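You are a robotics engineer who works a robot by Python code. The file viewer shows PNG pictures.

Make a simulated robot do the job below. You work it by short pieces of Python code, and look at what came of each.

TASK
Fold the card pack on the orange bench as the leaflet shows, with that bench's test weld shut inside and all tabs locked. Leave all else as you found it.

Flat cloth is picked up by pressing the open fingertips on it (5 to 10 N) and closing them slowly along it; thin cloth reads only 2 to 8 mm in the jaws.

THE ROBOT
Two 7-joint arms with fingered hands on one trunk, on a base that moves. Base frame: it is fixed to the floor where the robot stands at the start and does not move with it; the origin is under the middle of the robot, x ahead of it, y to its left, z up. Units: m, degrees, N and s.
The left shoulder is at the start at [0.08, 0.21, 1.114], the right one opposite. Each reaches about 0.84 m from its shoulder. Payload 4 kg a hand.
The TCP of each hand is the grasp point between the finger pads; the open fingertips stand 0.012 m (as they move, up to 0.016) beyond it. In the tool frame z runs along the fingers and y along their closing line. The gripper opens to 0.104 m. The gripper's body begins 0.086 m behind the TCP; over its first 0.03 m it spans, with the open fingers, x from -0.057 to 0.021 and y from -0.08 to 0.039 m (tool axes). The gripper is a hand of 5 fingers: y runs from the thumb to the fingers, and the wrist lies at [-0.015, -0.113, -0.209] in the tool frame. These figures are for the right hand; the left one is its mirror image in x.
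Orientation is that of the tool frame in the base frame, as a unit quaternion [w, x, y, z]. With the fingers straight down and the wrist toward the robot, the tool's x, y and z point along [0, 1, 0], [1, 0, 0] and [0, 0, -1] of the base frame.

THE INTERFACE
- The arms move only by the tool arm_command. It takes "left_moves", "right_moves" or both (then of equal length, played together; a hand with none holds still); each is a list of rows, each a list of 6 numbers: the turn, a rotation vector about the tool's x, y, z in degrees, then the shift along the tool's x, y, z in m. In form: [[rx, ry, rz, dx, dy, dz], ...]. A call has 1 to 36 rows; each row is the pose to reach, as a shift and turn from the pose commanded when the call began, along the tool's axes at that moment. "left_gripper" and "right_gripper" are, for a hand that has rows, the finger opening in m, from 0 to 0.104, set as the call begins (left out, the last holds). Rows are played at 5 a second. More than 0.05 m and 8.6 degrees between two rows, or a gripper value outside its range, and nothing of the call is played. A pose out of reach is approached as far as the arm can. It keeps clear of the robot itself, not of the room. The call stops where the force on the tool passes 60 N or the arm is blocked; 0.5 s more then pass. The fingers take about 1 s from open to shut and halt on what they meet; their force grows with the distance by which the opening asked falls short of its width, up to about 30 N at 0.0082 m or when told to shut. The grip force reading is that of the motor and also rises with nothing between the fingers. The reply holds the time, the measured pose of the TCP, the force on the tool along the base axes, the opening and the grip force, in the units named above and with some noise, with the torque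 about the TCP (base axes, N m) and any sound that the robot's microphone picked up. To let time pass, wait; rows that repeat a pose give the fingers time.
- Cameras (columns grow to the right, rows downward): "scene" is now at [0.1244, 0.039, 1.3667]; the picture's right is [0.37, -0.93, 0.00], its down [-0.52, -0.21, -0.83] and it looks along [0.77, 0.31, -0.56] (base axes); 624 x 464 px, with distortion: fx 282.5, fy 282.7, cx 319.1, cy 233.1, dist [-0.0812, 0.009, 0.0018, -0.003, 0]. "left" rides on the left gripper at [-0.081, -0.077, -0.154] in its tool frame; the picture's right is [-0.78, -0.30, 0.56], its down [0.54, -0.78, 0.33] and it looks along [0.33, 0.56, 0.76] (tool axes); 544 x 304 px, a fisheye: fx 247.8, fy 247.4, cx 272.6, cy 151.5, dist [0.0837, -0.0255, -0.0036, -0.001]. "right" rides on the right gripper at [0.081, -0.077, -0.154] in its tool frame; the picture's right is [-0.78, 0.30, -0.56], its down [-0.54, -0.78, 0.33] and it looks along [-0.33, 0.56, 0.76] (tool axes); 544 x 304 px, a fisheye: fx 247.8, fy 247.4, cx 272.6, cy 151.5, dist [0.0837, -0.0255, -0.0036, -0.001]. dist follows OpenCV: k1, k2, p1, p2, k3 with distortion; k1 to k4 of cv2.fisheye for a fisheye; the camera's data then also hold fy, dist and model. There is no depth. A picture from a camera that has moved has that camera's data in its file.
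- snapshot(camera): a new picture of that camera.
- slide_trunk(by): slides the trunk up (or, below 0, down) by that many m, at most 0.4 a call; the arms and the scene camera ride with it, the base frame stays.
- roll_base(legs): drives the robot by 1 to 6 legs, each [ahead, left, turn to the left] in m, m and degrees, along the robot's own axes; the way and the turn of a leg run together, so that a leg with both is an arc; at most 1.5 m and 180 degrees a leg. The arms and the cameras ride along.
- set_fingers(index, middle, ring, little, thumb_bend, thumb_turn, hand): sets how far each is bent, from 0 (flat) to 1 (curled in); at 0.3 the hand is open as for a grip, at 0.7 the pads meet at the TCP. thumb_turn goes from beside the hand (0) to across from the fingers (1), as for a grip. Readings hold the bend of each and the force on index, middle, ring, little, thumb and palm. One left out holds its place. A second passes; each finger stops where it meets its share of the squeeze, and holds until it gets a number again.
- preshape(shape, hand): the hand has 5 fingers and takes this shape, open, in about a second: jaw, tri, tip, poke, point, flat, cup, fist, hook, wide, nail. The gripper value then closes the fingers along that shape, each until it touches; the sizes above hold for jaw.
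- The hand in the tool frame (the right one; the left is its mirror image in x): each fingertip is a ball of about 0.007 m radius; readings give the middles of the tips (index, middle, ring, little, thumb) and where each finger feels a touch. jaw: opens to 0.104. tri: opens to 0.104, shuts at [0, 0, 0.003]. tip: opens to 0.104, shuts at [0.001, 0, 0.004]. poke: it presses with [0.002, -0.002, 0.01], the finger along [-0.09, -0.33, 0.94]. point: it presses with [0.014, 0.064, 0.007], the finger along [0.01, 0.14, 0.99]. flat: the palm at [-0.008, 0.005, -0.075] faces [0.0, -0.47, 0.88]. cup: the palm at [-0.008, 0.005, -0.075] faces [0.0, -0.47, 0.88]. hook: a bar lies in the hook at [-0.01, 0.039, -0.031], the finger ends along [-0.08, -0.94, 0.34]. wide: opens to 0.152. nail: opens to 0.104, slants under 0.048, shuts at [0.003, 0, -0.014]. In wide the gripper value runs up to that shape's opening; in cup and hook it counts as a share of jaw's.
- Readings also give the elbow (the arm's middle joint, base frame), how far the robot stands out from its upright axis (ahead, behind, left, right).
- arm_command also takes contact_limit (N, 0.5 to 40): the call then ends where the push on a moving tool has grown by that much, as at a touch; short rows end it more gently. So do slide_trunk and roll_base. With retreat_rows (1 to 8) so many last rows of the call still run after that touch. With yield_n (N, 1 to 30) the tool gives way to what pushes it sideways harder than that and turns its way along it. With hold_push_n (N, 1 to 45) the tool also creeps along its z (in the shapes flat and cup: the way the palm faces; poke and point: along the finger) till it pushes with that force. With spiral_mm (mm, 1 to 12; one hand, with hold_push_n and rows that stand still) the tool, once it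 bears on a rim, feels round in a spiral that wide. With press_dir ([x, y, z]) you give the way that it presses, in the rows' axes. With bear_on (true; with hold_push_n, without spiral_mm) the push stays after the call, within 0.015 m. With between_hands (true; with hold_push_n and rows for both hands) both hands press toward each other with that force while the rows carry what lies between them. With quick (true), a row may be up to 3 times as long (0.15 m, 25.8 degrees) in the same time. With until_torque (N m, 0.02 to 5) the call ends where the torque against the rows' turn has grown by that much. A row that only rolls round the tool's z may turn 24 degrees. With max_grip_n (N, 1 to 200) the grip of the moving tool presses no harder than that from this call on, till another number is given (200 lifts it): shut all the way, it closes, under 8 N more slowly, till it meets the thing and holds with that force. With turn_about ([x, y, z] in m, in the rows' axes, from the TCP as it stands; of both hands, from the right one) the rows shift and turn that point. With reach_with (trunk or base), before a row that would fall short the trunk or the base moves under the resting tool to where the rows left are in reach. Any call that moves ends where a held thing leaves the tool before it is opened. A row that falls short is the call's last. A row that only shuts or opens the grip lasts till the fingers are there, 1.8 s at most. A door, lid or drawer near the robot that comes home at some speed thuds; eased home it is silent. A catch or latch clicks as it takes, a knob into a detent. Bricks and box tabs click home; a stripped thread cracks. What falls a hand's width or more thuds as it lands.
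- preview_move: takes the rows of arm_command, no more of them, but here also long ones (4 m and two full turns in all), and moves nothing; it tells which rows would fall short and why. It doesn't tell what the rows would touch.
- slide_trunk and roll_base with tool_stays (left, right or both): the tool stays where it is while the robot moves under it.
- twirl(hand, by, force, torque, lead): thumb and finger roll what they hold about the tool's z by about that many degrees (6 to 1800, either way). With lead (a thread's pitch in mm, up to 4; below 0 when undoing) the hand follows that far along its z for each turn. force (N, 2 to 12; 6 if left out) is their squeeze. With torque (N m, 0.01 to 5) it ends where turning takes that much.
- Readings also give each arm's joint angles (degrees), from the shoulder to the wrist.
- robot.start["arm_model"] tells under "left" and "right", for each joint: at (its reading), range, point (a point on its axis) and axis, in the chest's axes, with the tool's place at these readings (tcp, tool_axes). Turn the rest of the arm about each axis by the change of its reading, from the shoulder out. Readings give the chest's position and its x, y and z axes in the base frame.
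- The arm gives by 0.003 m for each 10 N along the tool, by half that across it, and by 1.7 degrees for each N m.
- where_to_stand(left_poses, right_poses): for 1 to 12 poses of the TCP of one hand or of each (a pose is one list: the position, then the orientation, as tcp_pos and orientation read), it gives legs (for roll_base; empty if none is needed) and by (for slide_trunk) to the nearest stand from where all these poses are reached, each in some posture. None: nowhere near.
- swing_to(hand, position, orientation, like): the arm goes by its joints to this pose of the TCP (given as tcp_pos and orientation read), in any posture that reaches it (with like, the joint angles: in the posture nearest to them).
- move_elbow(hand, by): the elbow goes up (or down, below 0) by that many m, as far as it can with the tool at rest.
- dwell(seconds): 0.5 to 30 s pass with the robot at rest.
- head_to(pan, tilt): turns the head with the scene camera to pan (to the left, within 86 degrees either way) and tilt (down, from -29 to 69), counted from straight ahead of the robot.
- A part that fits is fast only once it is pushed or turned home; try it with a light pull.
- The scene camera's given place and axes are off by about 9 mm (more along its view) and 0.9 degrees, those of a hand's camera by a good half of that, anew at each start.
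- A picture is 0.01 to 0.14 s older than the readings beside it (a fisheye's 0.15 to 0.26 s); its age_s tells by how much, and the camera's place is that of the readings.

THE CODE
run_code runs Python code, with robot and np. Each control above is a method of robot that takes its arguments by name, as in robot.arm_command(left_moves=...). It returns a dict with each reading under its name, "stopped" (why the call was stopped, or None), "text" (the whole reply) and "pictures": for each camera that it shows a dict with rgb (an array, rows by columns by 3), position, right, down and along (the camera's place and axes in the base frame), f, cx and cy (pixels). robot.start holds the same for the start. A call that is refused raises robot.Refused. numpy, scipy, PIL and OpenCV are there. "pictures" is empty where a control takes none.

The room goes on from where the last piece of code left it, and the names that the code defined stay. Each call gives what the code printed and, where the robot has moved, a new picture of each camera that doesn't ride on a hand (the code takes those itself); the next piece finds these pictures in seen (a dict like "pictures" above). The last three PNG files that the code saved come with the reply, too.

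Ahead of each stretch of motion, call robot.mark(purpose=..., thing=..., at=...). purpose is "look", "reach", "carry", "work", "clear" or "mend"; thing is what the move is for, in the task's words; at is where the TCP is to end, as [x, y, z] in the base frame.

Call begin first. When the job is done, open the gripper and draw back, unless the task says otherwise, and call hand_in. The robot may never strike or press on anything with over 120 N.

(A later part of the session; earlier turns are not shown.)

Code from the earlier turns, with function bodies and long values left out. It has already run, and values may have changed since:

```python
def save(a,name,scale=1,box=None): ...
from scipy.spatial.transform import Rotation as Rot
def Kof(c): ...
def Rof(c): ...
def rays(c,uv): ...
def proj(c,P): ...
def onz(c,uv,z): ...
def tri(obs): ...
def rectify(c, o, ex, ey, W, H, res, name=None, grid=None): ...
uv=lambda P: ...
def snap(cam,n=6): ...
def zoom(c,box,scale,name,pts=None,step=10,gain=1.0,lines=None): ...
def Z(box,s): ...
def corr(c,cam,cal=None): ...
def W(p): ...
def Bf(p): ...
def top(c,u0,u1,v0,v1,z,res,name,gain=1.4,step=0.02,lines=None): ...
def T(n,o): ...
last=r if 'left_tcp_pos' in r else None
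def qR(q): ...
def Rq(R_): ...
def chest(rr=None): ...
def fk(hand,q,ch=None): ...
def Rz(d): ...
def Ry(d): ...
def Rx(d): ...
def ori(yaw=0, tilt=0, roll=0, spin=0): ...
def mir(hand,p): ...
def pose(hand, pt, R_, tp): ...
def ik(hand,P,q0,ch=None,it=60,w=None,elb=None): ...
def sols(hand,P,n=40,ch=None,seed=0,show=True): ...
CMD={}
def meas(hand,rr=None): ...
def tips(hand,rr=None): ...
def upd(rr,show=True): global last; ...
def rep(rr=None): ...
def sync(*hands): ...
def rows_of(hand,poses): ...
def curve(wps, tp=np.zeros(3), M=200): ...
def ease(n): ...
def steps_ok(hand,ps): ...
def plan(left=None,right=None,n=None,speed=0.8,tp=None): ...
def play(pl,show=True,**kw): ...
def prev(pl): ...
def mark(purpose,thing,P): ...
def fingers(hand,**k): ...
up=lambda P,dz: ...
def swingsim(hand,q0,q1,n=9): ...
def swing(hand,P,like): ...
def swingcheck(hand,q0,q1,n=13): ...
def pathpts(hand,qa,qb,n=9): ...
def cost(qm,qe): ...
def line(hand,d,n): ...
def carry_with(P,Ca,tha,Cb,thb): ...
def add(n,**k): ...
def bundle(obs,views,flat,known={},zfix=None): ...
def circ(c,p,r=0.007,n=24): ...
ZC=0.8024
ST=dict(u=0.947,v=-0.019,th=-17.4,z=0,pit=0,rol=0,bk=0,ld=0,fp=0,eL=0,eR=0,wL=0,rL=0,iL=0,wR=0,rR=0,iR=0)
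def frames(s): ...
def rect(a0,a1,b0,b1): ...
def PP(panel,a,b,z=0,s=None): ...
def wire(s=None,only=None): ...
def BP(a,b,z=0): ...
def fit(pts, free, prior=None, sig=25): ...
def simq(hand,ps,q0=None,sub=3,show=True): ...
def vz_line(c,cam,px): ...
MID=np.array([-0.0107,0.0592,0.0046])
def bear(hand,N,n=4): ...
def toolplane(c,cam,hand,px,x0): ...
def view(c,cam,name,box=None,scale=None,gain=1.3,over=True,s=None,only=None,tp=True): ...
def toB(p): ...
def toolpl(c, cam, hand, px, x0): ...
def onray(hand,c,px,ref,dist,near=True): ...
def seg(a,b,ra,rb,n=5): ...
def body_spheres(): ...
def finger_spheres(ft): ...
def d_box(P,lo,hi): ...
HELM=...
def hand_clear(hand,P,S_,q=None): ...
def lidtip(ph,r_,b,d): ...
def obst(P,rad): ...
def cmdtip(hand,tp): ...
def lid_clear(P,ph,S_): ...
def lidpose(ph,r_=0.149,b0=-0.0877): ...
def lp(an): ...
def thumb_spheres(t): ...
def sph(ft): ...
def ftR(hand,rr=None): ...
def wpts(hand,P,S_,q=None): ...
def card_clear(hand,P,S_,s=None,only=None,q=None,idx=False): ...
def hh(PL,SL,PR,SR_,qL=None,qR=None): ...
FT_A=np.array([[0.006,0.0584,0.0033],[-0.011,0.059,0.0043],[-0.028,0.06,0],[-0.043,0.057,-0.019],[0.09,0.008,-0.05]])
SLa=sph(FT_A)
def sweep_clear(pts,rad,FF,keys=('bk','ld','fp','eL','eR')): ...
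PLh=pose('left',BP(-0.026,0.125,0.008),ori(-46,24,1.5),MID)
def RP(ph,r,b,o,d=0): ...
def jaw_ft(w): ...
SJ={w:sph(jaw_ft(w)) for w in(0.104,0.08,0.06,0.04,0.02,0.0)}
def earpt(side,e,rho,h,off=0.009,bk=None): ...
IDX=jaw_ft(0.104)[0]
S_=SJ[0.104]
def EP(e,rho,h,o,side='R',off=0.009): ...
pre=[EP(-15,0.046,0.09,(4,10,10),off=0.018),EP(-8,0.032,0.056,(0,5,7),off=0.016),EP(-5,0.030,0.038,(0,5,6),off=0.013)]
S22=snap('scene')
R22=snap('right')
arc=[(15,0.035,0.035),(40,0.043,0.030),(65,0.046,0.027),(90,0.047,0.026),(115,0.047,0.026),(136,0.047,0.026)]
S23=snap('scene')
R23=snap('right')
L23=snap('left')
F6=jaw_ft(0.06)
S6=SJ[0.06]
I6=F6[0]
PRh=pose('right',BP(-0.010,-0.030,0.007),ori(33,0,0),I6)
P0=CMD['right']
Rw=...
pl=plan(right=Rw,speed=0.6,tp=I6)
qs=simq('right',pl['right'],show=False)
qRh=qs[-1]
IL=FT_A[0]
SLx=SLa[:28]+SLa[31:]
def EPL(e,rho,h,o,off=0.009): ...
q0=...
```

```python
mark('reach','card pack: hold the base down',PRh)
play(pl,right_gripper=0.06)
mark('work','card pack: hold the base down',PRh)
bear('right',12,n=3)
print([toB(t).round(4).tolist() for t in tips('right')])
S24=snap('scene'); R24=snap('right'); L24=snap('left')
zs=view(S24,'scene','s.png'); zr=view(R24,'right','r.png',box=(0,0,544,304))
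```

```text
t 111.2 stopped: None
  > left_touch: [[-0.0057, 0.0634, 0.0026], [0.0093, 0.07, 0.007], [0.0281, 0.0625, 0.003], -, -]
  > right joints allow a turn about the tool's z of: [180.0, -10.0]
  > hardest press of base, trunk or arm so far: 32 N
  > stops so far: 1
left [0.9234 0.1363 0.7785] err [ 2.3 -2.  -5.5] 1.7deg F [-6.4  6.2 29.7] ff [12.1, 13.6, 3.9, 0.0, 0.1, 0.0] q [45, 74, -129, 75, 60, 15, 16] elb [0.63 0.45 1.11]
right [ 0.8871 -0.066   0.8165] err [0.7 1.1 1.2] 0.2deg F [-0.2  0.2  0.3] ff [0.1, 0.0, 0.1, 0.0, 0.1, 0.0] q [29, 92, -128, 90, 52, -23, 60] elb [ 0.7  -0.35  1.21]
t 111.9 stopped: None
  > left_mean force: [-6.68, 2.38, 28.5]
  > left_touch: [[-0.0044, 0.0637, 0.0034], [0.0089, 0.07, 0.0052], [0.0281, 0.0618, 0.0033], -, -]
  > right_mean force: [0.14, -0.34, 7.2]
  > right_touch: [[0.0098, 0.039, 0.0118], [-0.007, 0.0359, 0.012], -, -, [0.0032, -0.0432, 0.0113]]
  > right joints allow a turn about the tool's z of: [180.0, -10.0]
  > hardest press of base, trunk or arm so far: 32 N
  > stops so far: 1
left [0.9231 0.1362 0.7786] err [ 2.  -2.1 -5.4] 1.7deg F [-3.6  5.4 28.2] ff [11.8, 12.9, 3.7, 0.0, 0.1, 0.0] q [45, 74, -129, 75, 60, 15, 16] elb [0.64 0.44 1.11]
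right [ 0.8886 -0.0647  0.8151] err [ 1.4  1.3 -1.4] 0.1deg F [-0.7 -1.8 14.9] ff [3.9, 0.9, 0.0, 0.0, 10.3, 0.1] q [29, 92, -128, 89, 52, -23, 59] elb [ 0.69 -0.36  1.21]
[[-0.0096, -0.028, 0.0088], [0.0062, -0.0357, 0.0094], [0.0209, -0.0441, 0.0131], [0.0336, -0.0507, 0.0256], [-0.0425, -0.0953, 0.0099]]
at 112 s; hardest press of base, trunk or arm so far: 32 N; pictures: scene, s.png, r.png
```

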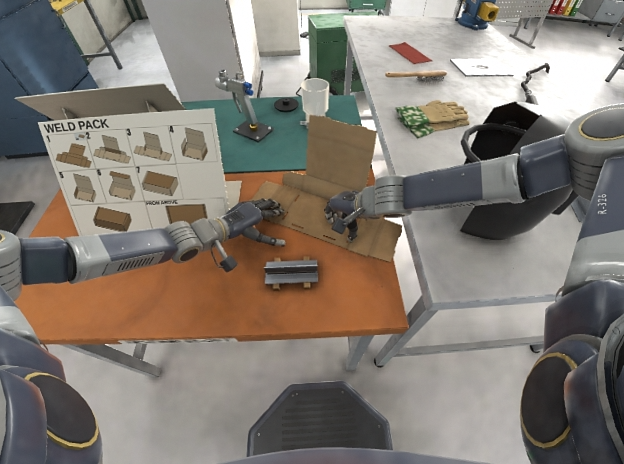

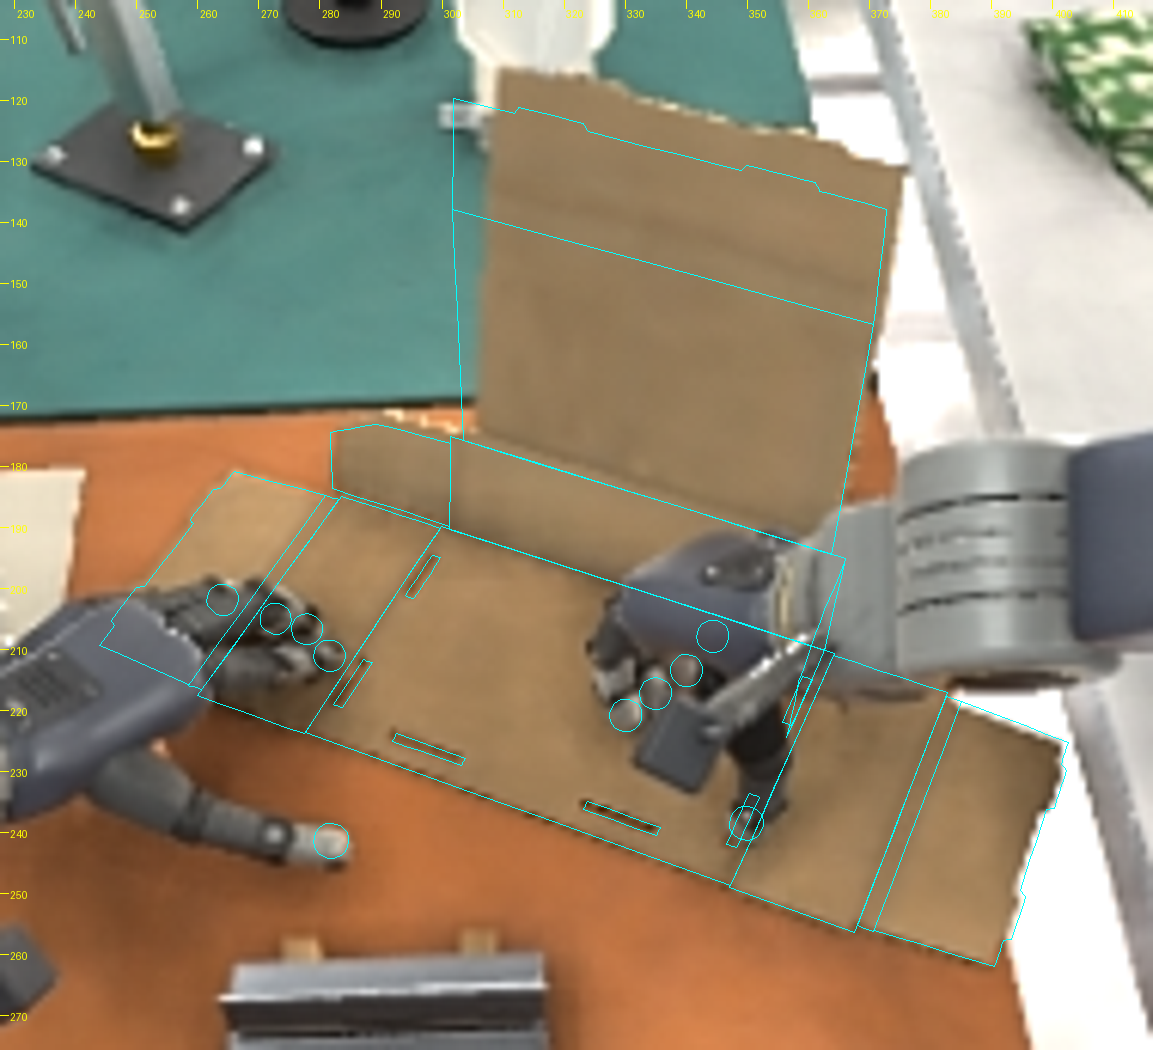

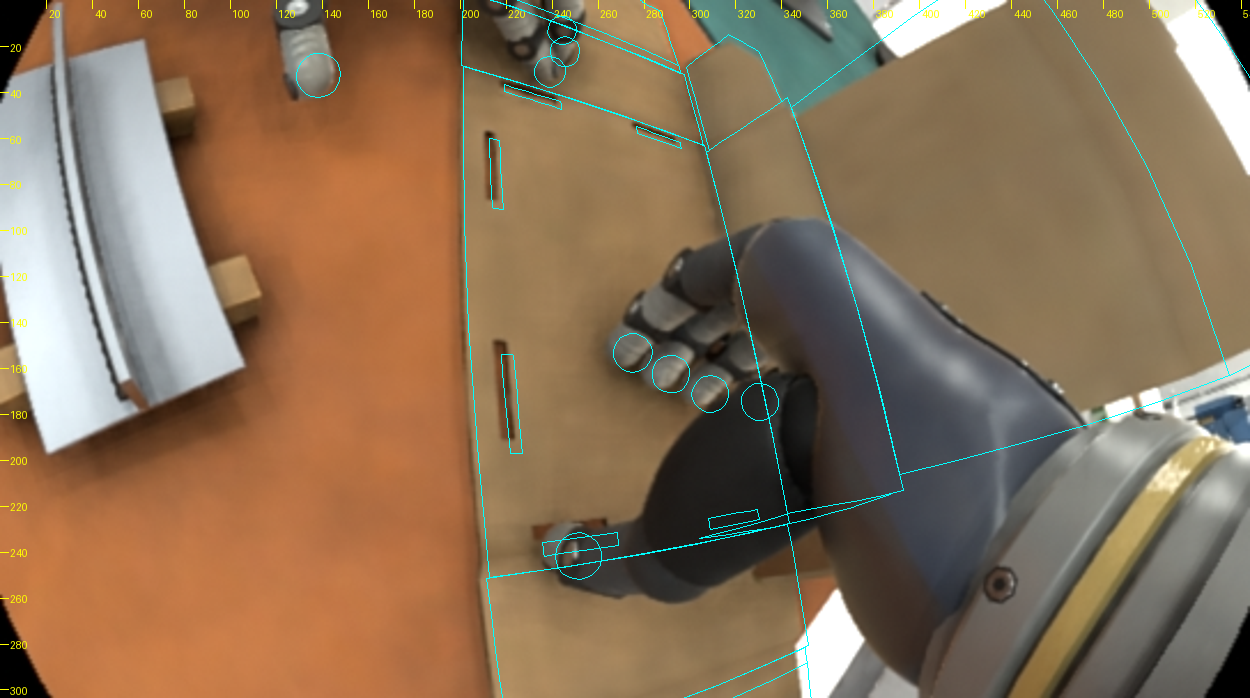

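```python
fit([(S24,'scene',zs(500,67),'fp',0.05,0.0877),(S24,'scene',zs(907,167),'fp',0.05,-0.0877),(R24,'right',zr(755,577),'eR',0.002,-0.063),(R24,'right',zr(792,118),'ld',0,0.0877),(S24,'scene',zs(333,432),'eL',0.035,0.063)],['bk','ld','eR'])
PRm=meas('right'); qRm=last['right_joint angles']
# under bear_on the commanded pose lies below the measured one: estimate it from the last release
def unbear(hand,dz,ddeg):
    p,R_=meas(hand); tip=p+R_@mir(hand,MID); Rn=R_@Rot.from_rotvec([-np.radians(ddeg),0,0]).as_matrix(); CMD[hand]=(p+np.array([0,0,-dz]),Rn)
print(ori(0,10)[:,2],(ori(0,0)@Rot.from_rotvec([-np.radians(10),0,0]).as_matrix())[:,2])
print('measured vs planned hold',Rot.from_matrix(PLh[1].T@meas('left')[1]).as_rotvec(degrees=True).round(1))
sync('left')
Lw=[up(CMD['left'],0.04),pose('left',BP(0.05,0.135,0.085),ori(-33,10,0),IL),EPL(-8,0.036,0.062,(-30,6,0),off=0.018),EPL(-5,0.034,0.034,(-30,5,0),off=0.014)]
pl=plan(left=Lw,speed=0.6,tp=IL); qs=simq('left',pl['left'],show=False)
def chk(hand,ps,qs,S_,s=None,other=None,only=None):
    for i,(P,q) in enumerate(zip(ps,qs)):
        c=card_clear(hand,P,S_,s[i] if isinstance(s,list) else s,only,q); hc=hand_clear(hand,P,S_,q); k=min(c,key=c.get); k2=min(hc,key=hc.get); o=''
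        if other: o=hh(P,S_,other[0],other[1],q,other[2]) if hand=='left' else hh(other[0],other[1],P,S_,other[2],q)
        print(' ',k,c[k],k2,hc[k2],'hh',o,q.round().astype(int).tolist(),'SHORT' if np.linalg.norm(fk(hand,q)[0]-P[0])>0.002 else '')
chk('left',pl['left'],qs,SLa,None,(PRm,S6,qRm))
arcL=[(15,0.037,0.031,-31),(40,0.043,0.028,-34),(65,0.046,0.027,-39),(90,0.047,0.027,-44),(115,0.047,0.027,-47),(138,0.047,0.027,-49)]
ps=[EPL(e,rho,h,(y,5+e/25,-e/25)) for e,rho,h,y in arcL]; q2=simq('left',ps,qs[-1],show=False)
chk('left',ps,q2,SLx,[dict(eL=e[0]) for e in arcL],(PRm,S6,qRm))
```

```text
{'bk': 66.9, 'ld': 13.7, 'eR': 73.2} res [-1.7 -0.8  2.2  0.4 -1.2  0.4  4.6  1.2  1.1 -1.2]
[ 0.1736  0.     -0.9848] [ 0.1736  0.     -0.9848]
measured vs planned hold [-1.7  0.   0. ]
  wL 0.0098 bench 0.0119 hh 0.1165 [45, 76, -129, 77, 61, 14, 17] 
  wL 0.0345 leaf 0.0167 hh 0.113 [47, 80, -127, 82, 62, 10, 18] 
  wL 0.0511 leaf 0.0219 hh 0.1024 [47, 81, -121, 84, 65, -1, 18] 
  wL 0.0649 leaf 0.0272 hh 0.0865 [42, 85, -118, 83, 69, -8, 20] 
  eL 0.0587 leaf 0.0236 hh 0.0776 [36, 90, -119, 78, 79, -12, 20] 
  eL 0.0426 leaf 0.0218 hh 0.0768 [30, 91, -118, 72, 87, -18, 17] 
  eL 0.0202 leaf 0.0347 hh 0.0764 [24, 88, -116, 62, 93, -21, 11] 
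  eL 0.0167 leaf 0.0411 hh 0.0754 [17, 84, -114, 52, 96, -24, 7] 
  eL 0.0096 bench 0.0308 hh 0.0648 [16, 83, -115, 51, 96, -24, 8] 
  eL -0.0006 bench 0.0188 hh 0.0558 [17, 83, -117, 53, 94, -22, 10] 
  eL 0.0005 bench 0.0228 hh 0.061 [22, 84, -118, 58, 93, -21, 10] 
  eL 0.0053 leaf 0.0209 hh 0.0657 [27, 83, -115, 62, 96, -21, 2] 
  eL 0.0039 leaf 0.0204 hh 0.0661 [31, 81, -111, 65, 101, -23, -11] 
  eL 0.0089 leaf 0.0265 hh 0.0595 [33, 78, -107, 66, 105, -27, -21] 
  eL 0.0111 leaf 0.0282 hh 0.0467 [32, 76, -104, 65, 107, -28, -26] 
  eL 0.0046 bench 0.0324 hh 0.0324 [30, 73, -102, 63, 109, -29, -30]
at 112 s; hardest press of base, trunk or arm so far: 32 N; pictures: none, as the robot has not moved
```

```python
ST.update(bk=69,ld=11)
def unbear(hand,dz,ddeg):
    p,R_=meas(hand); CMD[hand]=(p+np.array([0,0,-dz]),R_@Rot.from_rotvec([np.radians(ddeg),0,0]).as_matrix())
unbear('left',0.013,4.0)
Lw=[up(meas('left'),0.03),pose('left',BP(0.05,0.135,0.085),ori(-33,10,0),IL),EPL(-8,0.036,0.066,(-30,6,0),off=0.02)]
pl=plan(left=Lw,speed=0.6,tp=IL)
mark('reach','left ear of the card pack',Lw[-1])
play(pl); sync('left')
print([toB(t).round(4).tolist() for t in tips('left')], toB(Lw[-1][0]+Lw[-1][1]@mir('left',IL)).round(4))
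S25=snap('scene'); L25=snap('left')
zs=view(S25,'scene','s.png'); zl=view(L25,'left','l.png',box=(0,0,544,304))
```

```text
t 114.3 stopped: None
  > right_touch: [-, [-0.0087, 0.0353, 0.0126], -, -, [-0.0005, -0.0417, 0.0111]]
  > left joints allow a turn about the tool's z of: [0.0, 0.0]
  > hardest press of base, trunk or arm so far: 32 N
  > stops so far: 1
left [1.0451 0.0765 0.8428] err [-2.8 -0.9 -9.5] 1.0deg F [0.2 0.5 0.1] ff [0.0, 0.0, 0.1, 0.0, 0.0, 0.0] q [17, 82, -110, 52, 89, -28, 10] elb [0.72 0.33 1.15]
right [ 0.8878 -0.0651  0.8145] err [-0.8 -0.4 -0.6] 0.2deg F [-2.9 -0.7 11.6] ff [0.1, 8.7, 0.0, 0.0, 2.6, 0.0] q [30, 92, -127, 90, 51, -24, 60] elb [ 0.69 -0.35  1.2 ]
[[0.1115, 0.1249, 0.0424], [0.1144, 0.1417, 0.0412], [0.1161, 0.1591, 0.045], [0.1106, 0.175, 0.0636], [0.0525, 0.0442, 0.0907]] [0.1143 0.1269 0.0527]
at 114 s; hardest press of base, trunk or arm so far: 32 N; pictures: scene, s.png, l.png
```

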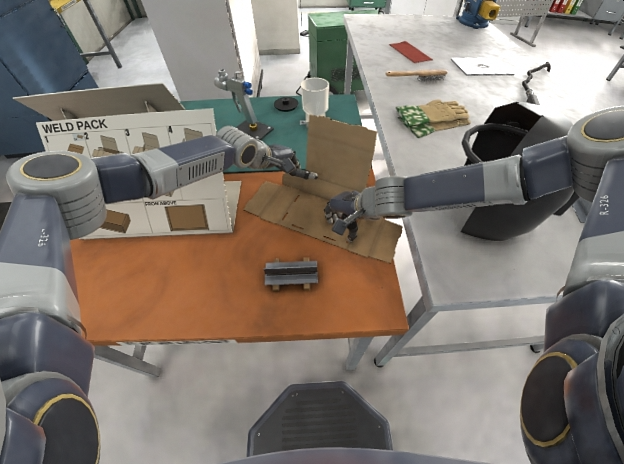

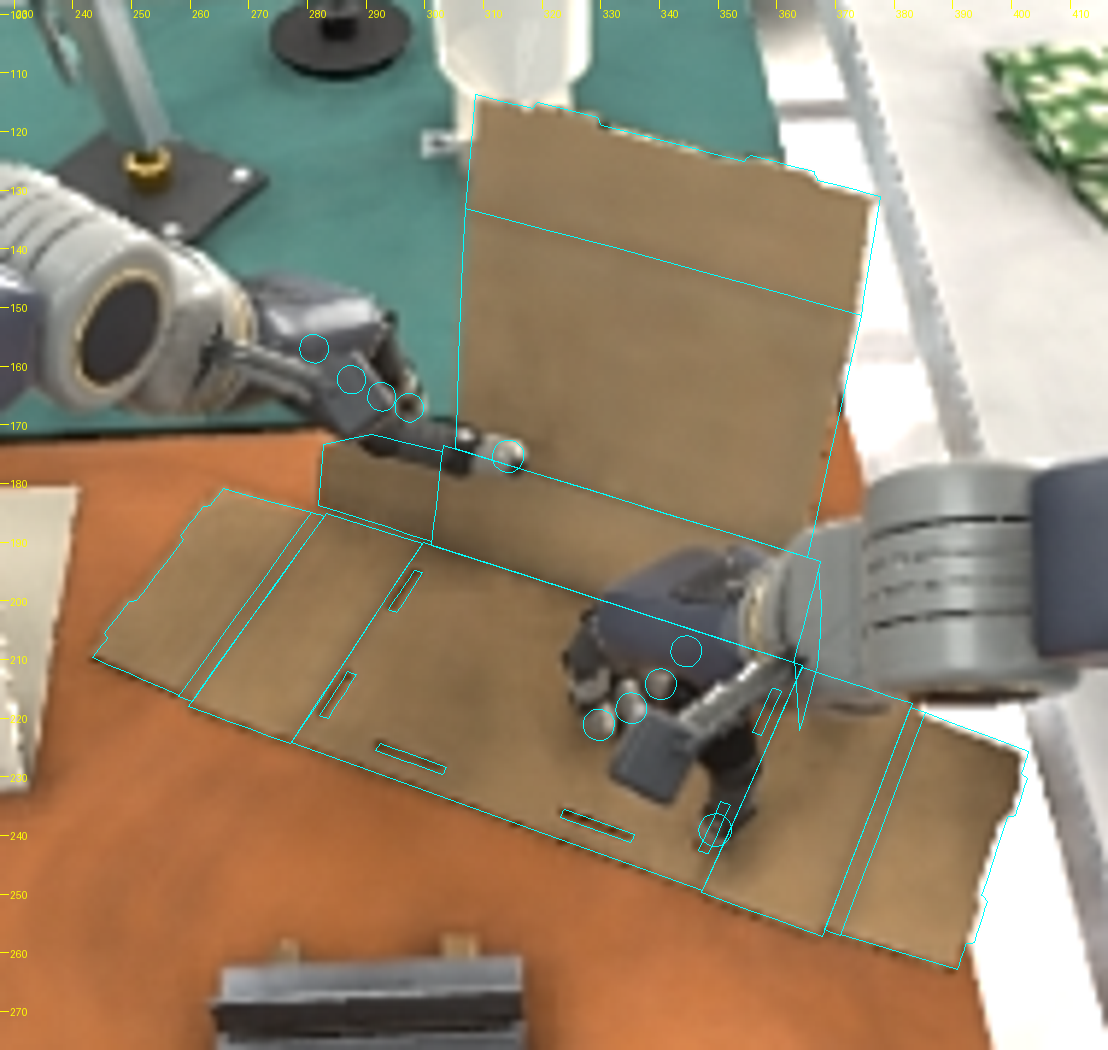

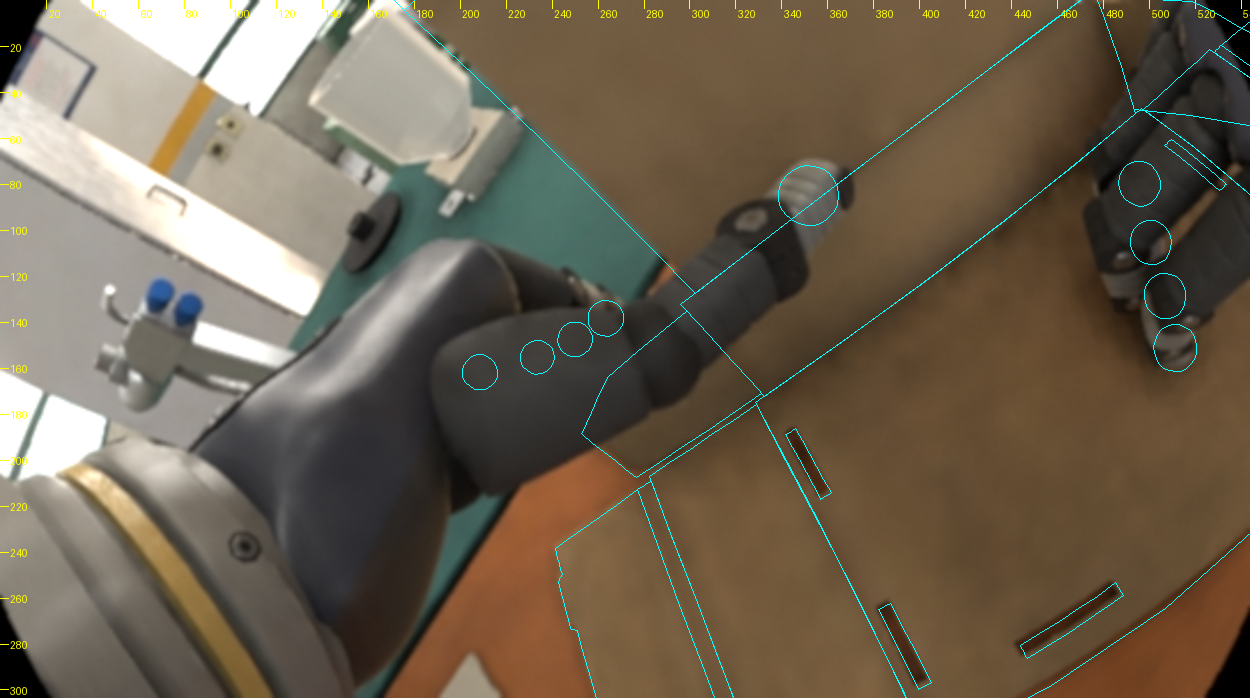

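```python
def EPL(e,rho,h,o,off=0.009,bk=None): return pose('left',earpt('L',e,rho,h,off,bk),ori(*o),IL)
arcL=[(-3,0.034,0.039,-30,70,0.013),(15,0.037,0.036,-31,73,0.01),(40,0.043,0.031,-34,76,0.009),(65,0.046,0.026,-39,79,0.009),(90,0.047,0.021,-44,80,0.009),(115,0.047,0.016,-47,80,0.009),(138,0.047,0.013,-49,80,0.009)]
Lw=[EPL(e,rho,h,(y,5+e/25,-e/25),off,bk) for e,rho,h,y,bk,off in arcL]; q2=simq('left',Lw,show=False)
chk('left',Lw,q2,SLx,[dict(eL=max(0,e[0]),bk=e[4]) for e in arcL],(meas('right'),S6,last['right_joint angles']))
pl=plan(left=Lw,n=13,tp=IL); print(len(pl['left'])); print(prev(pl))
```

```text
eL 0.0033 bench 0.0258 hh 0.0597 [20, 82, -112, 55, 86, -26, 13] 
  eL 0.0036 bench 0.0284 hh 0.0645 [24, 82, -112, 60, 86, -24, 12] 
  eL 0.0098 leaf 0.0189 hh 0.0673 [30, 81, -111, 65, 89, -23, 5] 
  eL 0.0061 leaf 0.0189 hh 0.0685 [34, 78, -109, 68, 95, -24, -8] 
  eL 0.0062 bench 0.022 hh 0.0649 [35, 75, -105, 68, 100, -26, -20] 
  eL 0.0105 bench 0.0167 hh 0.0544 [35, 72, -103, 67, 102, -27, -25] 
  eL 0.0047 bench 0.012 hh 0.042 [32, 70, -101, 65, 104, -28, -30] 
13
every row is in reach
left fingertips at the last pose, as now bent (base frame): [[0.926, 0.365, 0.822], [0.935, 0.379, 0.82], [0.944, 0.394, 0.822], [0.946, 0.413, 0.838], [0.836, 0.324, 0.873]]
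None
at 114 s; hardest press of base, trunk or arm so far: 32 N; pictures: scene
```

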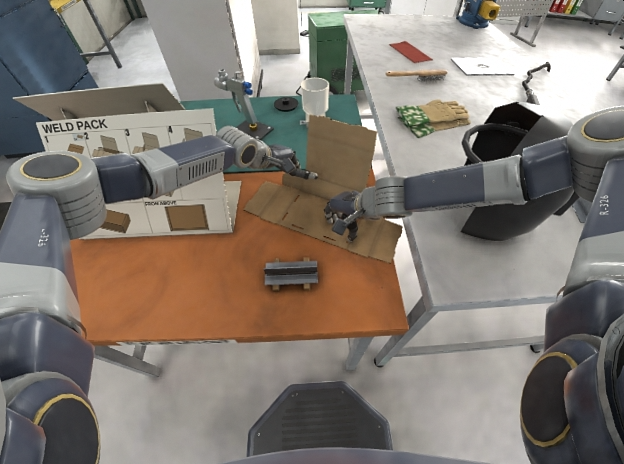

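```python
mark('work','left ear of the card pack: fold it in',Lw[-1])
play(pl)
print([toB(t).round(4).tolist() for t in tips('left')])
S26=snap('scene'); L26=snap('left'); R26=snap('right'); ST.update(eL=138,bk=78,ld=9)
zs=view(S26,'scene','s.png'); zl=view(L26,'left','l.png',box=(0,0,544,304)); zr=view(R26,'right','r.png',box=(0,0,544,304))
```

```text
t 117.3 stopped: None
  > left_touch: [[-0.0099, 0.064, 0.0068], -, -, -, -]
  > right_touch: [[0.0096, 0.0391, 0.012], [-0.0086, 0.0369, 0.012], -, -, [-0.0009, -0.041, 0.0111]]
  > left joints allow a turn about the tool's z of: [60.0, 0.0]
  > hardest press of base, trunk or arm so far: 32 N
  > stops so far: 1
left [0.9593 0.0745 0.8137] err [-1.   2.9 -0.2] 0.3deg F [-0.1  0.9  0.1] ff [0.7, 0.0, 0.0, 0.0, 0.0, 0.0] q [33, 70, -102, 66, 104, -28, -29] elb [0.67 0.4  1.09]
right [ 0.8907 -0.0637  0.8149] err [ 2.2  1.  -0.2] 0.4deg F [-0.4 -0.3 11.7] ff [0.4, 7.0, 0.0, 0.0, 4.2, 0.1] q [30, 92, -127, 90, 51, -24, 60] elb [ 0.69 -0.36  1.2 ]
[[0.0289, 0.0678, 0.0194], [0.0375, 0.0821, 0.0166], [0.0447, 0.0984, 0.0189], [0.0437, 0.1174, 0.0351], [-0.0553, 0.0163, 0.0701]]
at 117 s; hardest press of base, trunk or arm so far: 32 N; pictures: scene, s.png, l.png, r.png
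```

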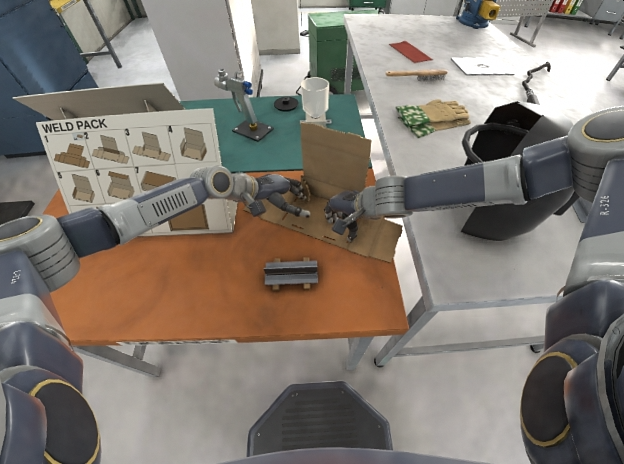

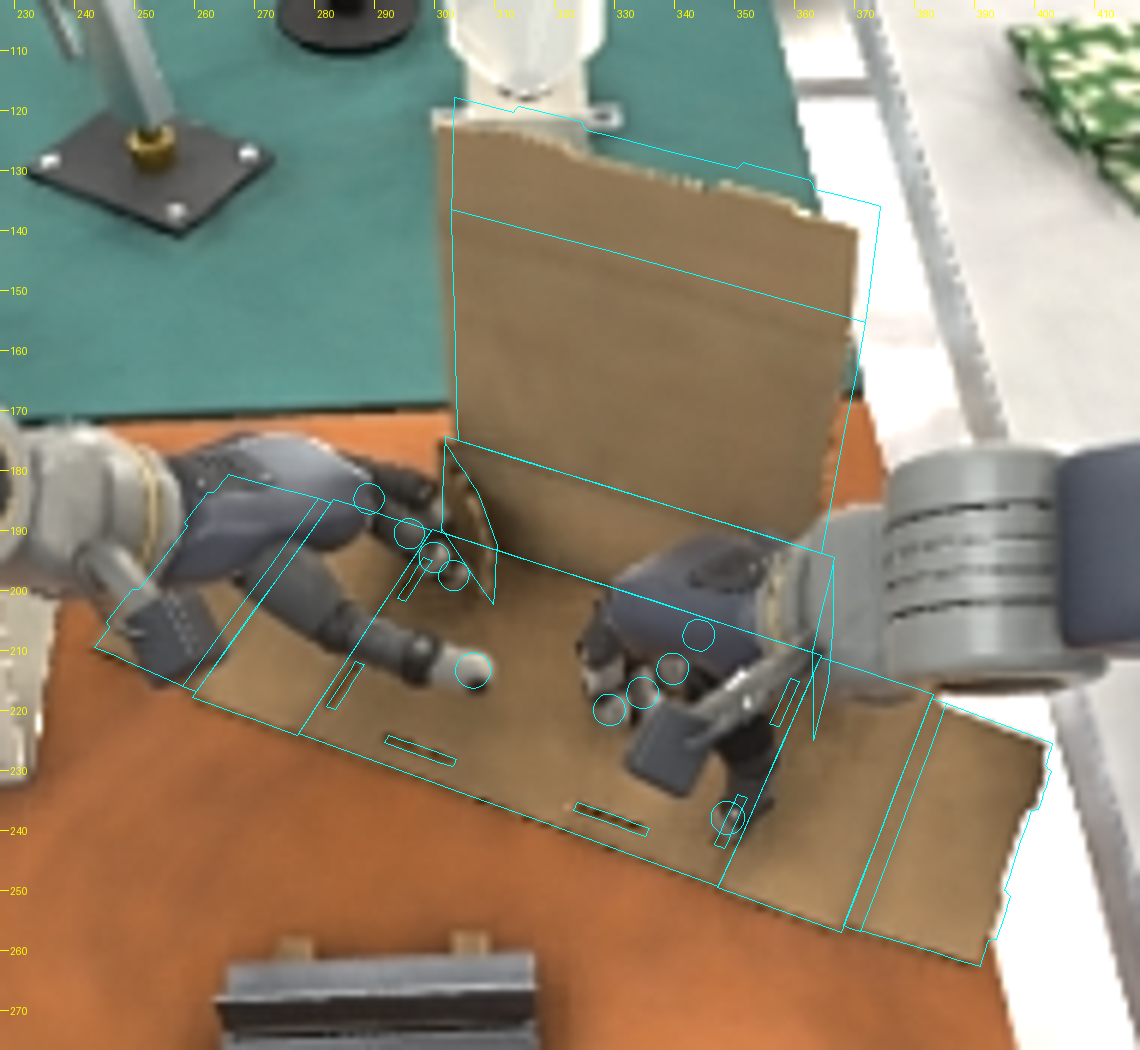

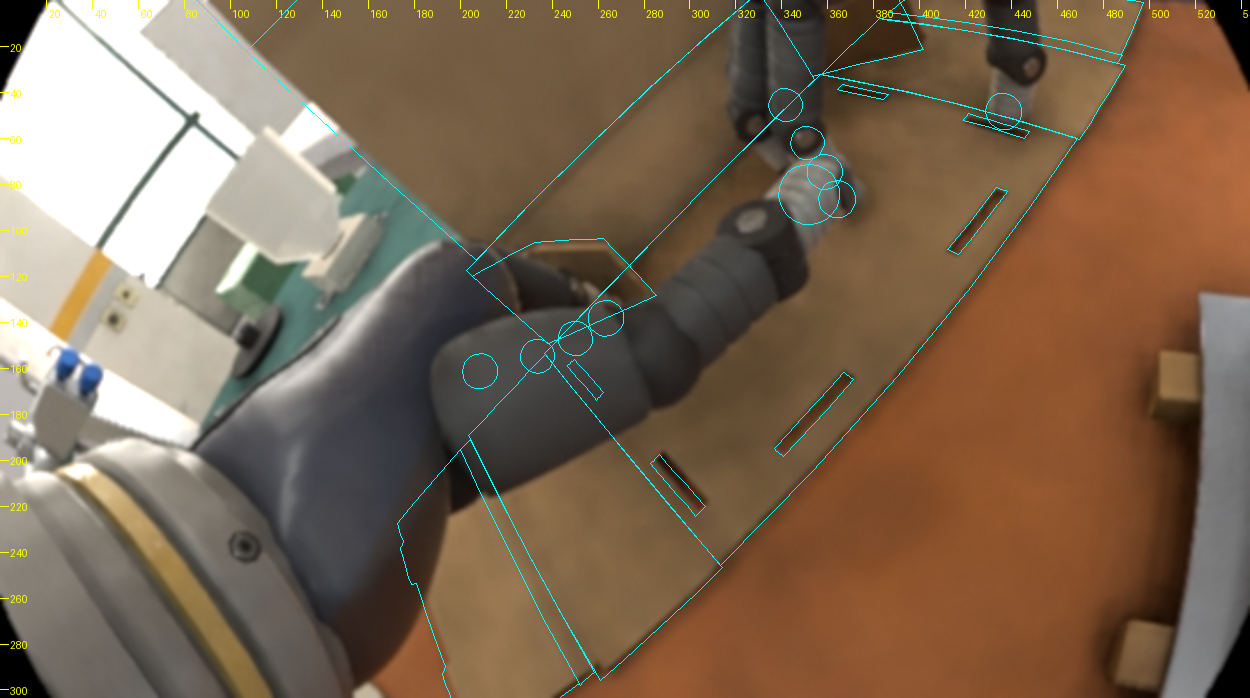

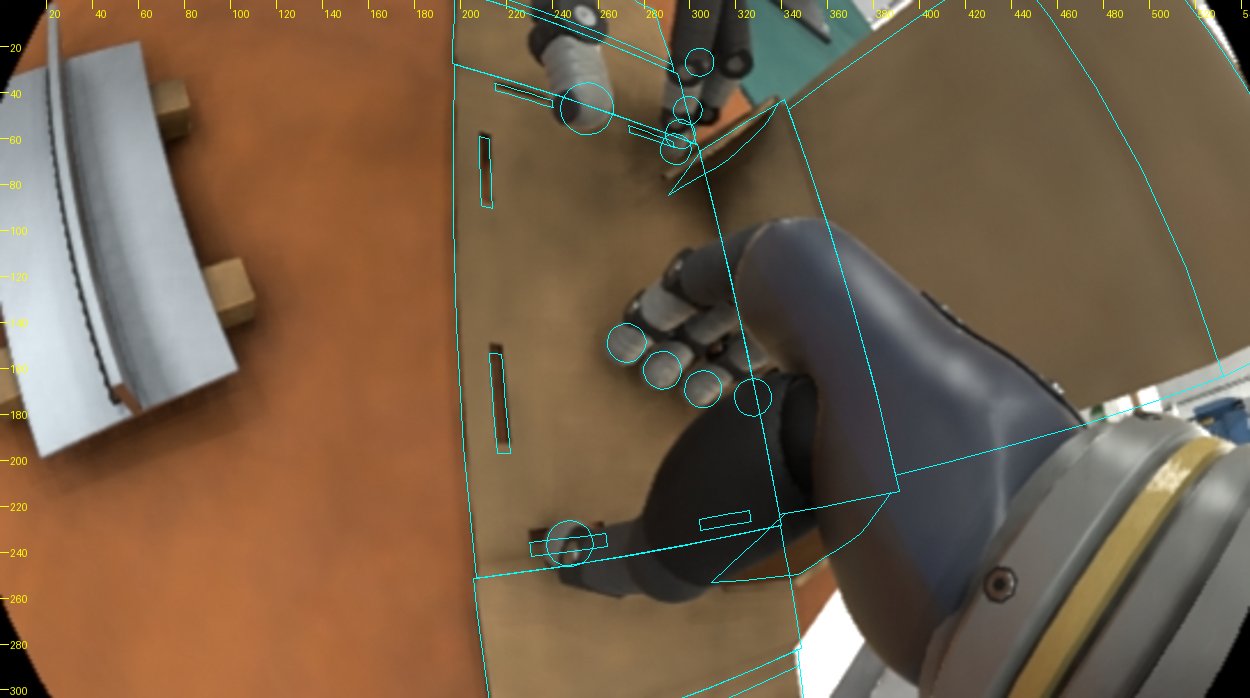

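```python
ST.update(eL=72,bk=82,ld=9,eR=73); sync('left')
def tipped(t,bk=68):   # blank tipped back by t degrees about the back crease
    o=BP(0.0675,0,0); c=o+Rz(ST['th'])@Ry(t)@np.array([-0.0675,0,0]); return dict(u=c[0],v=c[1],z=c[2]-ZC,pit=t,bk=bk)
print(toB(PP('base',-0.0675,0,0,{**ST,**tipped(15)})))
for yaw,tilt,roll in((-12,30,0),(-8,30,0),(-15,28,-5),(-5,32,0)):
  for b in(0.145,0.155):
    o=[]
    for a in(-0.083,-0.042):
        P=pose('left',BP(a,b,0.010),ori(yaw,tilt,roll),IL); q,e=ik('left',P,[53,48,-104,88,32,-20,17]); c=card_clear('left',P,SLa,tipped(15),None,q); k=min(c,key=c.get)
        hc=hand_clear('left',P,SLa,q); o.append((k,c[k],hc['leaf'],hc['weld'],hc['bench']))
    print(yaw,tilt,roll,b,o,q.round())
```

```text
[-0.0629  0.      0.0349]
-12 30 0 0.145 [('wL', 0.0211, 0.0077, -0.0186, 0.0045), ('wL', -0.0084, 0.0152, 0.0113, 0.0045)] [ 78.  16. -98.  91.  -3. -24.  20.]
-12 30 0 0.155 [('wL', 0.0211, -0.0013, -0.0117, 0.0045), ('wL', -0.0084, 0.0075, 0.0158, 0.0045)] [ 76.  17. -96.  91.  -1. -23.  20.]
-8 30 0 0.145 [('wL', 0.021, 0.0085, -0.0186, 0.0045), ('wL', -0.0083, 0.0187, 0.0138, 0.0045)] [ 80.   9. -97.  92. -11. -25.  22.]
-8 30 0 0.155 [('wL', 0.021, 0.0002, -0.0185, 0.0045), ('wL', -0.0083, 0.0111, 0.0182, 0.0045)] [ 77.  11. -94.  91.  -9. -25.  22.]
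-15 28 -5 0.145 [('wL', 0.0209, 0.0053, -0.0085, 0.003), ('wL', -0.0079, 0.0093, 0.0122, 0.003)] [ 74.  24. -97.  91.  10. -23.  21.]
-15 28 -5 0.155 [('wL', 0.021, -0.0036, -0.0042, 0.003), ('rL', -0.0079, 0.001, 0.0165, 0.003)] [ 73.  26. -97.  90.  12. -22.  21.]
-5 32 0 0.145 [('wL', 0.0213, 0.0092, -0.0215, 0.0046), ('wL', -0.009, 0.0214, 0.0136, 0.0046)] [  88.    6. -105.   91.  -23.  -23.   31.]
-5 32 0 0.155 [('wL', 0.0213, 0.0018, -0.017, 0.0046), ('wL', -0.009, 0.0139, 0.0152, 0.0046)] [  87.    5. -101.   90.  -18.  -22.   24.]
at 117 s; hardest press of base, trunk or arm so far: 32 N; pictures: none, as the robot has not moved
```

```python
WELD_IN_PLACE=True
def obst(P,rad):
    wd=np.minimum(d_box(P,[0.728,0.016,0.8],[0.812,0.104,0.8135]),np.minimum(d_box(P,[0.742,-0.001,0.8],[0.80,0.121,0.817]),d_box(P,[0.764,-0.001,0.8],[0.774,0.121,0.841]))) if WELD_IN_PLACE else d_box(P,[0.728,0.016,0.8],[0.812,0.104,0.8135])
    return dict(bench=(d_box(P,[0.628,-0.188,0.76],[1.62,0.78,0.8003])-rad).min(),slab=(d_box(P,[0.655,-1.5,0.81],[2.3,-0.231,0.851])-rad).min(),
      helm=(np.linalg.norm(P[:,None]-HELM[None],axis=2).min(1)-rad).min(),
      leaf=(np.maximum(0.215-P[:,1],np.maximum((0.903+(P[:,2]-0.80)*0.615-P[:,0])*0.852,P[:,2]-1.065))-rad).min(),weld=(wd-rad).min())
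FLAT=np.array([[0.0115,0.094,-0.0215],[-0.0108,0.102,-0.0145],[-0.032,0.0955,-0.0212],[-0.053,0.0747,-0.035],FT_A[4]])
SLf=sph(FLAT); IF=FLAT[0]; MF=FLAT[1]
for name,S_,tp,os in(('bent',SLa,FT_A[1],((-15,30,0),(-20,30,-3))),('flat',SLf,MF,((-12,0,0),(-18,0,0),(-12,4,-4),(-20,-4,0),(-26,-4,0)))):
  for o in os:
    for b in(0.155,0.165):
        out=[]
        for a in(-0.08,-0.04):
            P=pose('left',BP(a,b,0.0085),ori(*o),tp); q,e=ik('left',P,[33,70,-102,66,104,-28,-29]); c=card_clear('left',P,S_,tipped(16),None,q); k=min(c,key=c.get)
            hc=hand_clear('left',P,S_,q); out.append((k,c[k],hc['leaf'],hc['weld'],hc['bench']))
        print(name,o,b,out,q.round())
```

```text
bent (-15, 30, 0) 0.155 [('wL', 0.018, 0.0128, 0.0037, 0.0036), ('iL', -0.0084, 0.0148, 0.0192, 0.0036)] [ 75.  17. -95.  90.   4. -22.  15.]
bent (-15, 30, 0) 0.165 [('wL', 0.0186, 0.0038, 0.0049, 0.0036), ('iL', -0.0084, 0.0082, 0.0228, 0.0036)] [ 74.  19. -94.  90.   7. -22.  13.]
bent (-20, 30, -3) 0.155 [('wL', 0.0183, 0.0095, 0.0081, 0.0036), ('iL', -0.009, 0.0073, 0.0205, 0.0036)] [ 74.  25. -97.  89.  23. -19.   5.]
bent (-20, 30, -3) 0.165 [('wL', 0.0196, 0.0005, 0.0122, 0.0036), ('iL', -0.009, 0.0025, 0.0257, 0.0036)] [ 73.  26. -96.  88.  26. -18.   3.]
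flat (-12, 0, 0) 0.155 [('wL', 0.0202, 0.0061, 0.0196, 0.0036), ('wL', -0.0069, 0.0209, 0.0417, 0.0036)] [  46.   68. -110.   97.   32.  -52.   62.]
flat (-12, 0, 0) 0.165 [('wL', 0.0202, -0.0028, 0.022, 0.0036), ('wL', -0.0069, 0.012, 0.0442, 0.0036)] [  47.   69. -110.   96.   33.  -50.   61.]
flat (-18, 0, 0) 0.155 [('wL', 0.0219, 0.0042, 0.0183, 0.0036), ('wL', -0.0076, 0.016, 0.0387, 0.0036)] [  48.   72. -113.   96.   37.  -44.   55.]
flat (-18, 0, 0) 0.165 [('wL', 0.0219, -0.0044, 0.0217, 0.0036), ('wL', -0.0076, 0.0071, 0.0408, 0.0036)] [  49.   74. -114.   95.   39.  -42.   54.]
flat (-12, 4, -4) 0.155 [('wL', 0.0199, 0.0047, 0.0144, 0.0036), ('wL', -0.0079, 0.0171, 0.039, 0.0036)] [  53.   60. -108.   97.   26.  -48.   57.]
flat (-12, 4, -4) 0.165 [('wL', 0.0199, -0.0043, 0.0168, 0.0036), ('wL', -0.0079, 0.0082, 0.0409, 0.0036)] [  54.   61. -108.   96.   27.  -46.   56.]
flat (-20, -4, 0) 0.155 [('wL', 0.0209, 0.0032, 0.0246, 0.0036), ('rL', -0.0081, 0.0137, 0.0456, 0.0036)] [  43.   83. -119.   94.   49.  -38.   56.]
flat (-20, -4, 0) 0.165 [('wL', 0.0218, -0.0043, 0.0279, 0.0036), ('iL', -0.0081, 0.0068, 0.0482, 0.0036)] [  43.   84. -120.   93.   51.  -36.   55.]
flat (-26, -4, 0) 0.155 [('wL', 0.021, 0.0017, 0.0217, 0.0036), ('rL', -0.008, 0.0085, 0.0425, 0.0036)] [  42.   88. -123.   92.   57.  -29.   48.]
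flat (-26, -4, 0) 0.165 [('wL', 0.0236, -0.0061, 0.0257, 0.0036), ('iL', -0.008, 0.003, 0.0453, 0.0036)] [  43.   89. -124.   91.   60.  -28.   45.]
at 117 s; hardest press of base, trunk or arm so far: 32 N; pictures: none, as the robot has not moved
```

```python
ML=FT_A[1]
def LP(a,b,z,o,tp=IL): return pose('left',BP(a,b,z),ori(*o),tp)
Lw=[LP(-0.005,0.082,0.021,(-46,12,-5)),LP(-0.04,0.105,0.026,(-34,18,-4)),LP(-0.07,0.13,0.022,(-22,25,-4)),LP(-0.078,0.139,0.013,(-17,28,-3))]
pl=plan(left=Lw,speed=0.6,tp=IL); qs=simq('left',pl['left'],show=False)
chk('left',pl['left'],qs,SLa,None,(meas('right'),S6,last['right_joint angles']))
print(hand_clear('left',Lw[-1],SLa,qs[-1]),fk('left',qs[-1])[2][3])
```

```text
eL -0.007 bench 0.0126 hh 0.0593 [37, 71, -105, 70, 102, -25, -26] 
  eL 0.0025 bench 0.0144 hh 0.0791 [42, 73, -110, 78, 96, -19, -17] 
  wL 0.0149 bench 0.017 hh 0.0893 [45, 76, -117, 84, 72, -10, 12] 
  wL 0.0168 bench 0.0189 hh 0.0961 [53, 65, -110, 89, 51, -18, 21] 
  wL 0.0169 bench 0.019 hh 0.1036 [61, 56, -107, 93, 38, -22, 24] 
  wL 0.0156 bench 0.0177 hh 0.1117 [68, 48, -106, 95, 28, -24, 25] 
  wL 0.0134 bench 0.0155 hh 0.1188 [75, 40, -108, 97, 20, -24, 25] 
  wL 0.0107 bench 0.0108 hh 0.1241 [82, 33, -110, 97, 12, -23, 25] 
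  wL 0.0091 bench 0.0066 hh 0.1274 [87, 29, -112, 97, 8, -22, 24] 
{'bench': 0.0066, 'slab': 0.304, 'helm': 0.4181, 'leaf': 0.01, 'weld': 0.0142} [0.4302 0.3793 0.9262]
at 117 s; hardest press of base, trunk or arm so far: 32 N; pictures: none, as the robot has not moved
```

```python
mark('reach','left side wall of the card pack',Lw[-1])
play(pl)
print([toB(t).round(4).tolist() for t in tips('left')])
S27=snap('scene'); L27=snap('left'); R27=snap('right')
zs=view(S27,'scene','s.png'); zl=view(L27,'left','l.png',box=(0,0,544,304)); zr=view(R27,'right','r.png',box=(0,0,544,304))
```

```text
t 119.8 stopped: None
  > right_touch: [-, [-0.0084, 0.0365, 0.0117], -, -, [0.0008, -0.043, 0.0109]]
  > left joints allow a turn about the tool's z of: [300.0, -100.0]
  > hardest press of base, trunk or arm so far: 32 N
  > stops so far: 1
left [0.8811 0.158  0.7908] err [ 1.7 -1.7  0.2] 0.4deg F [0.  0.4 0.1] ff [0.1, 0.1, 0.0, 0.0, 0.0, 0.1] q [86, 30, -112, 97, 7, -22, 26] elb [0.43 0.38 0.93]
right [ 0.8909 -0.0635  0.815 ] err [ 2.3  1.2 -0.1] 0.5deg F [-0.9 -0.  11.8] ff [0.0, 9.0, 0.0, 0.0, 2.6, 0.0] q [30, 92, -127, 90, 51, -24, 60] elb [ 0.69 -0.36  1.2 ]
[[-0.077, 0.1386, 0.0129], [-0.0772, 0.1554, 0.0115], [-0.081, 0.1727, 0.0143], [-0.0968, 0.1866, 0.0279], [-0.13, 0.0454, 0.0414]]
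at 120 s; hardest press of base, trunk or arm so far: 32 N; pictures: scene, s.png, l.png, r.png
```

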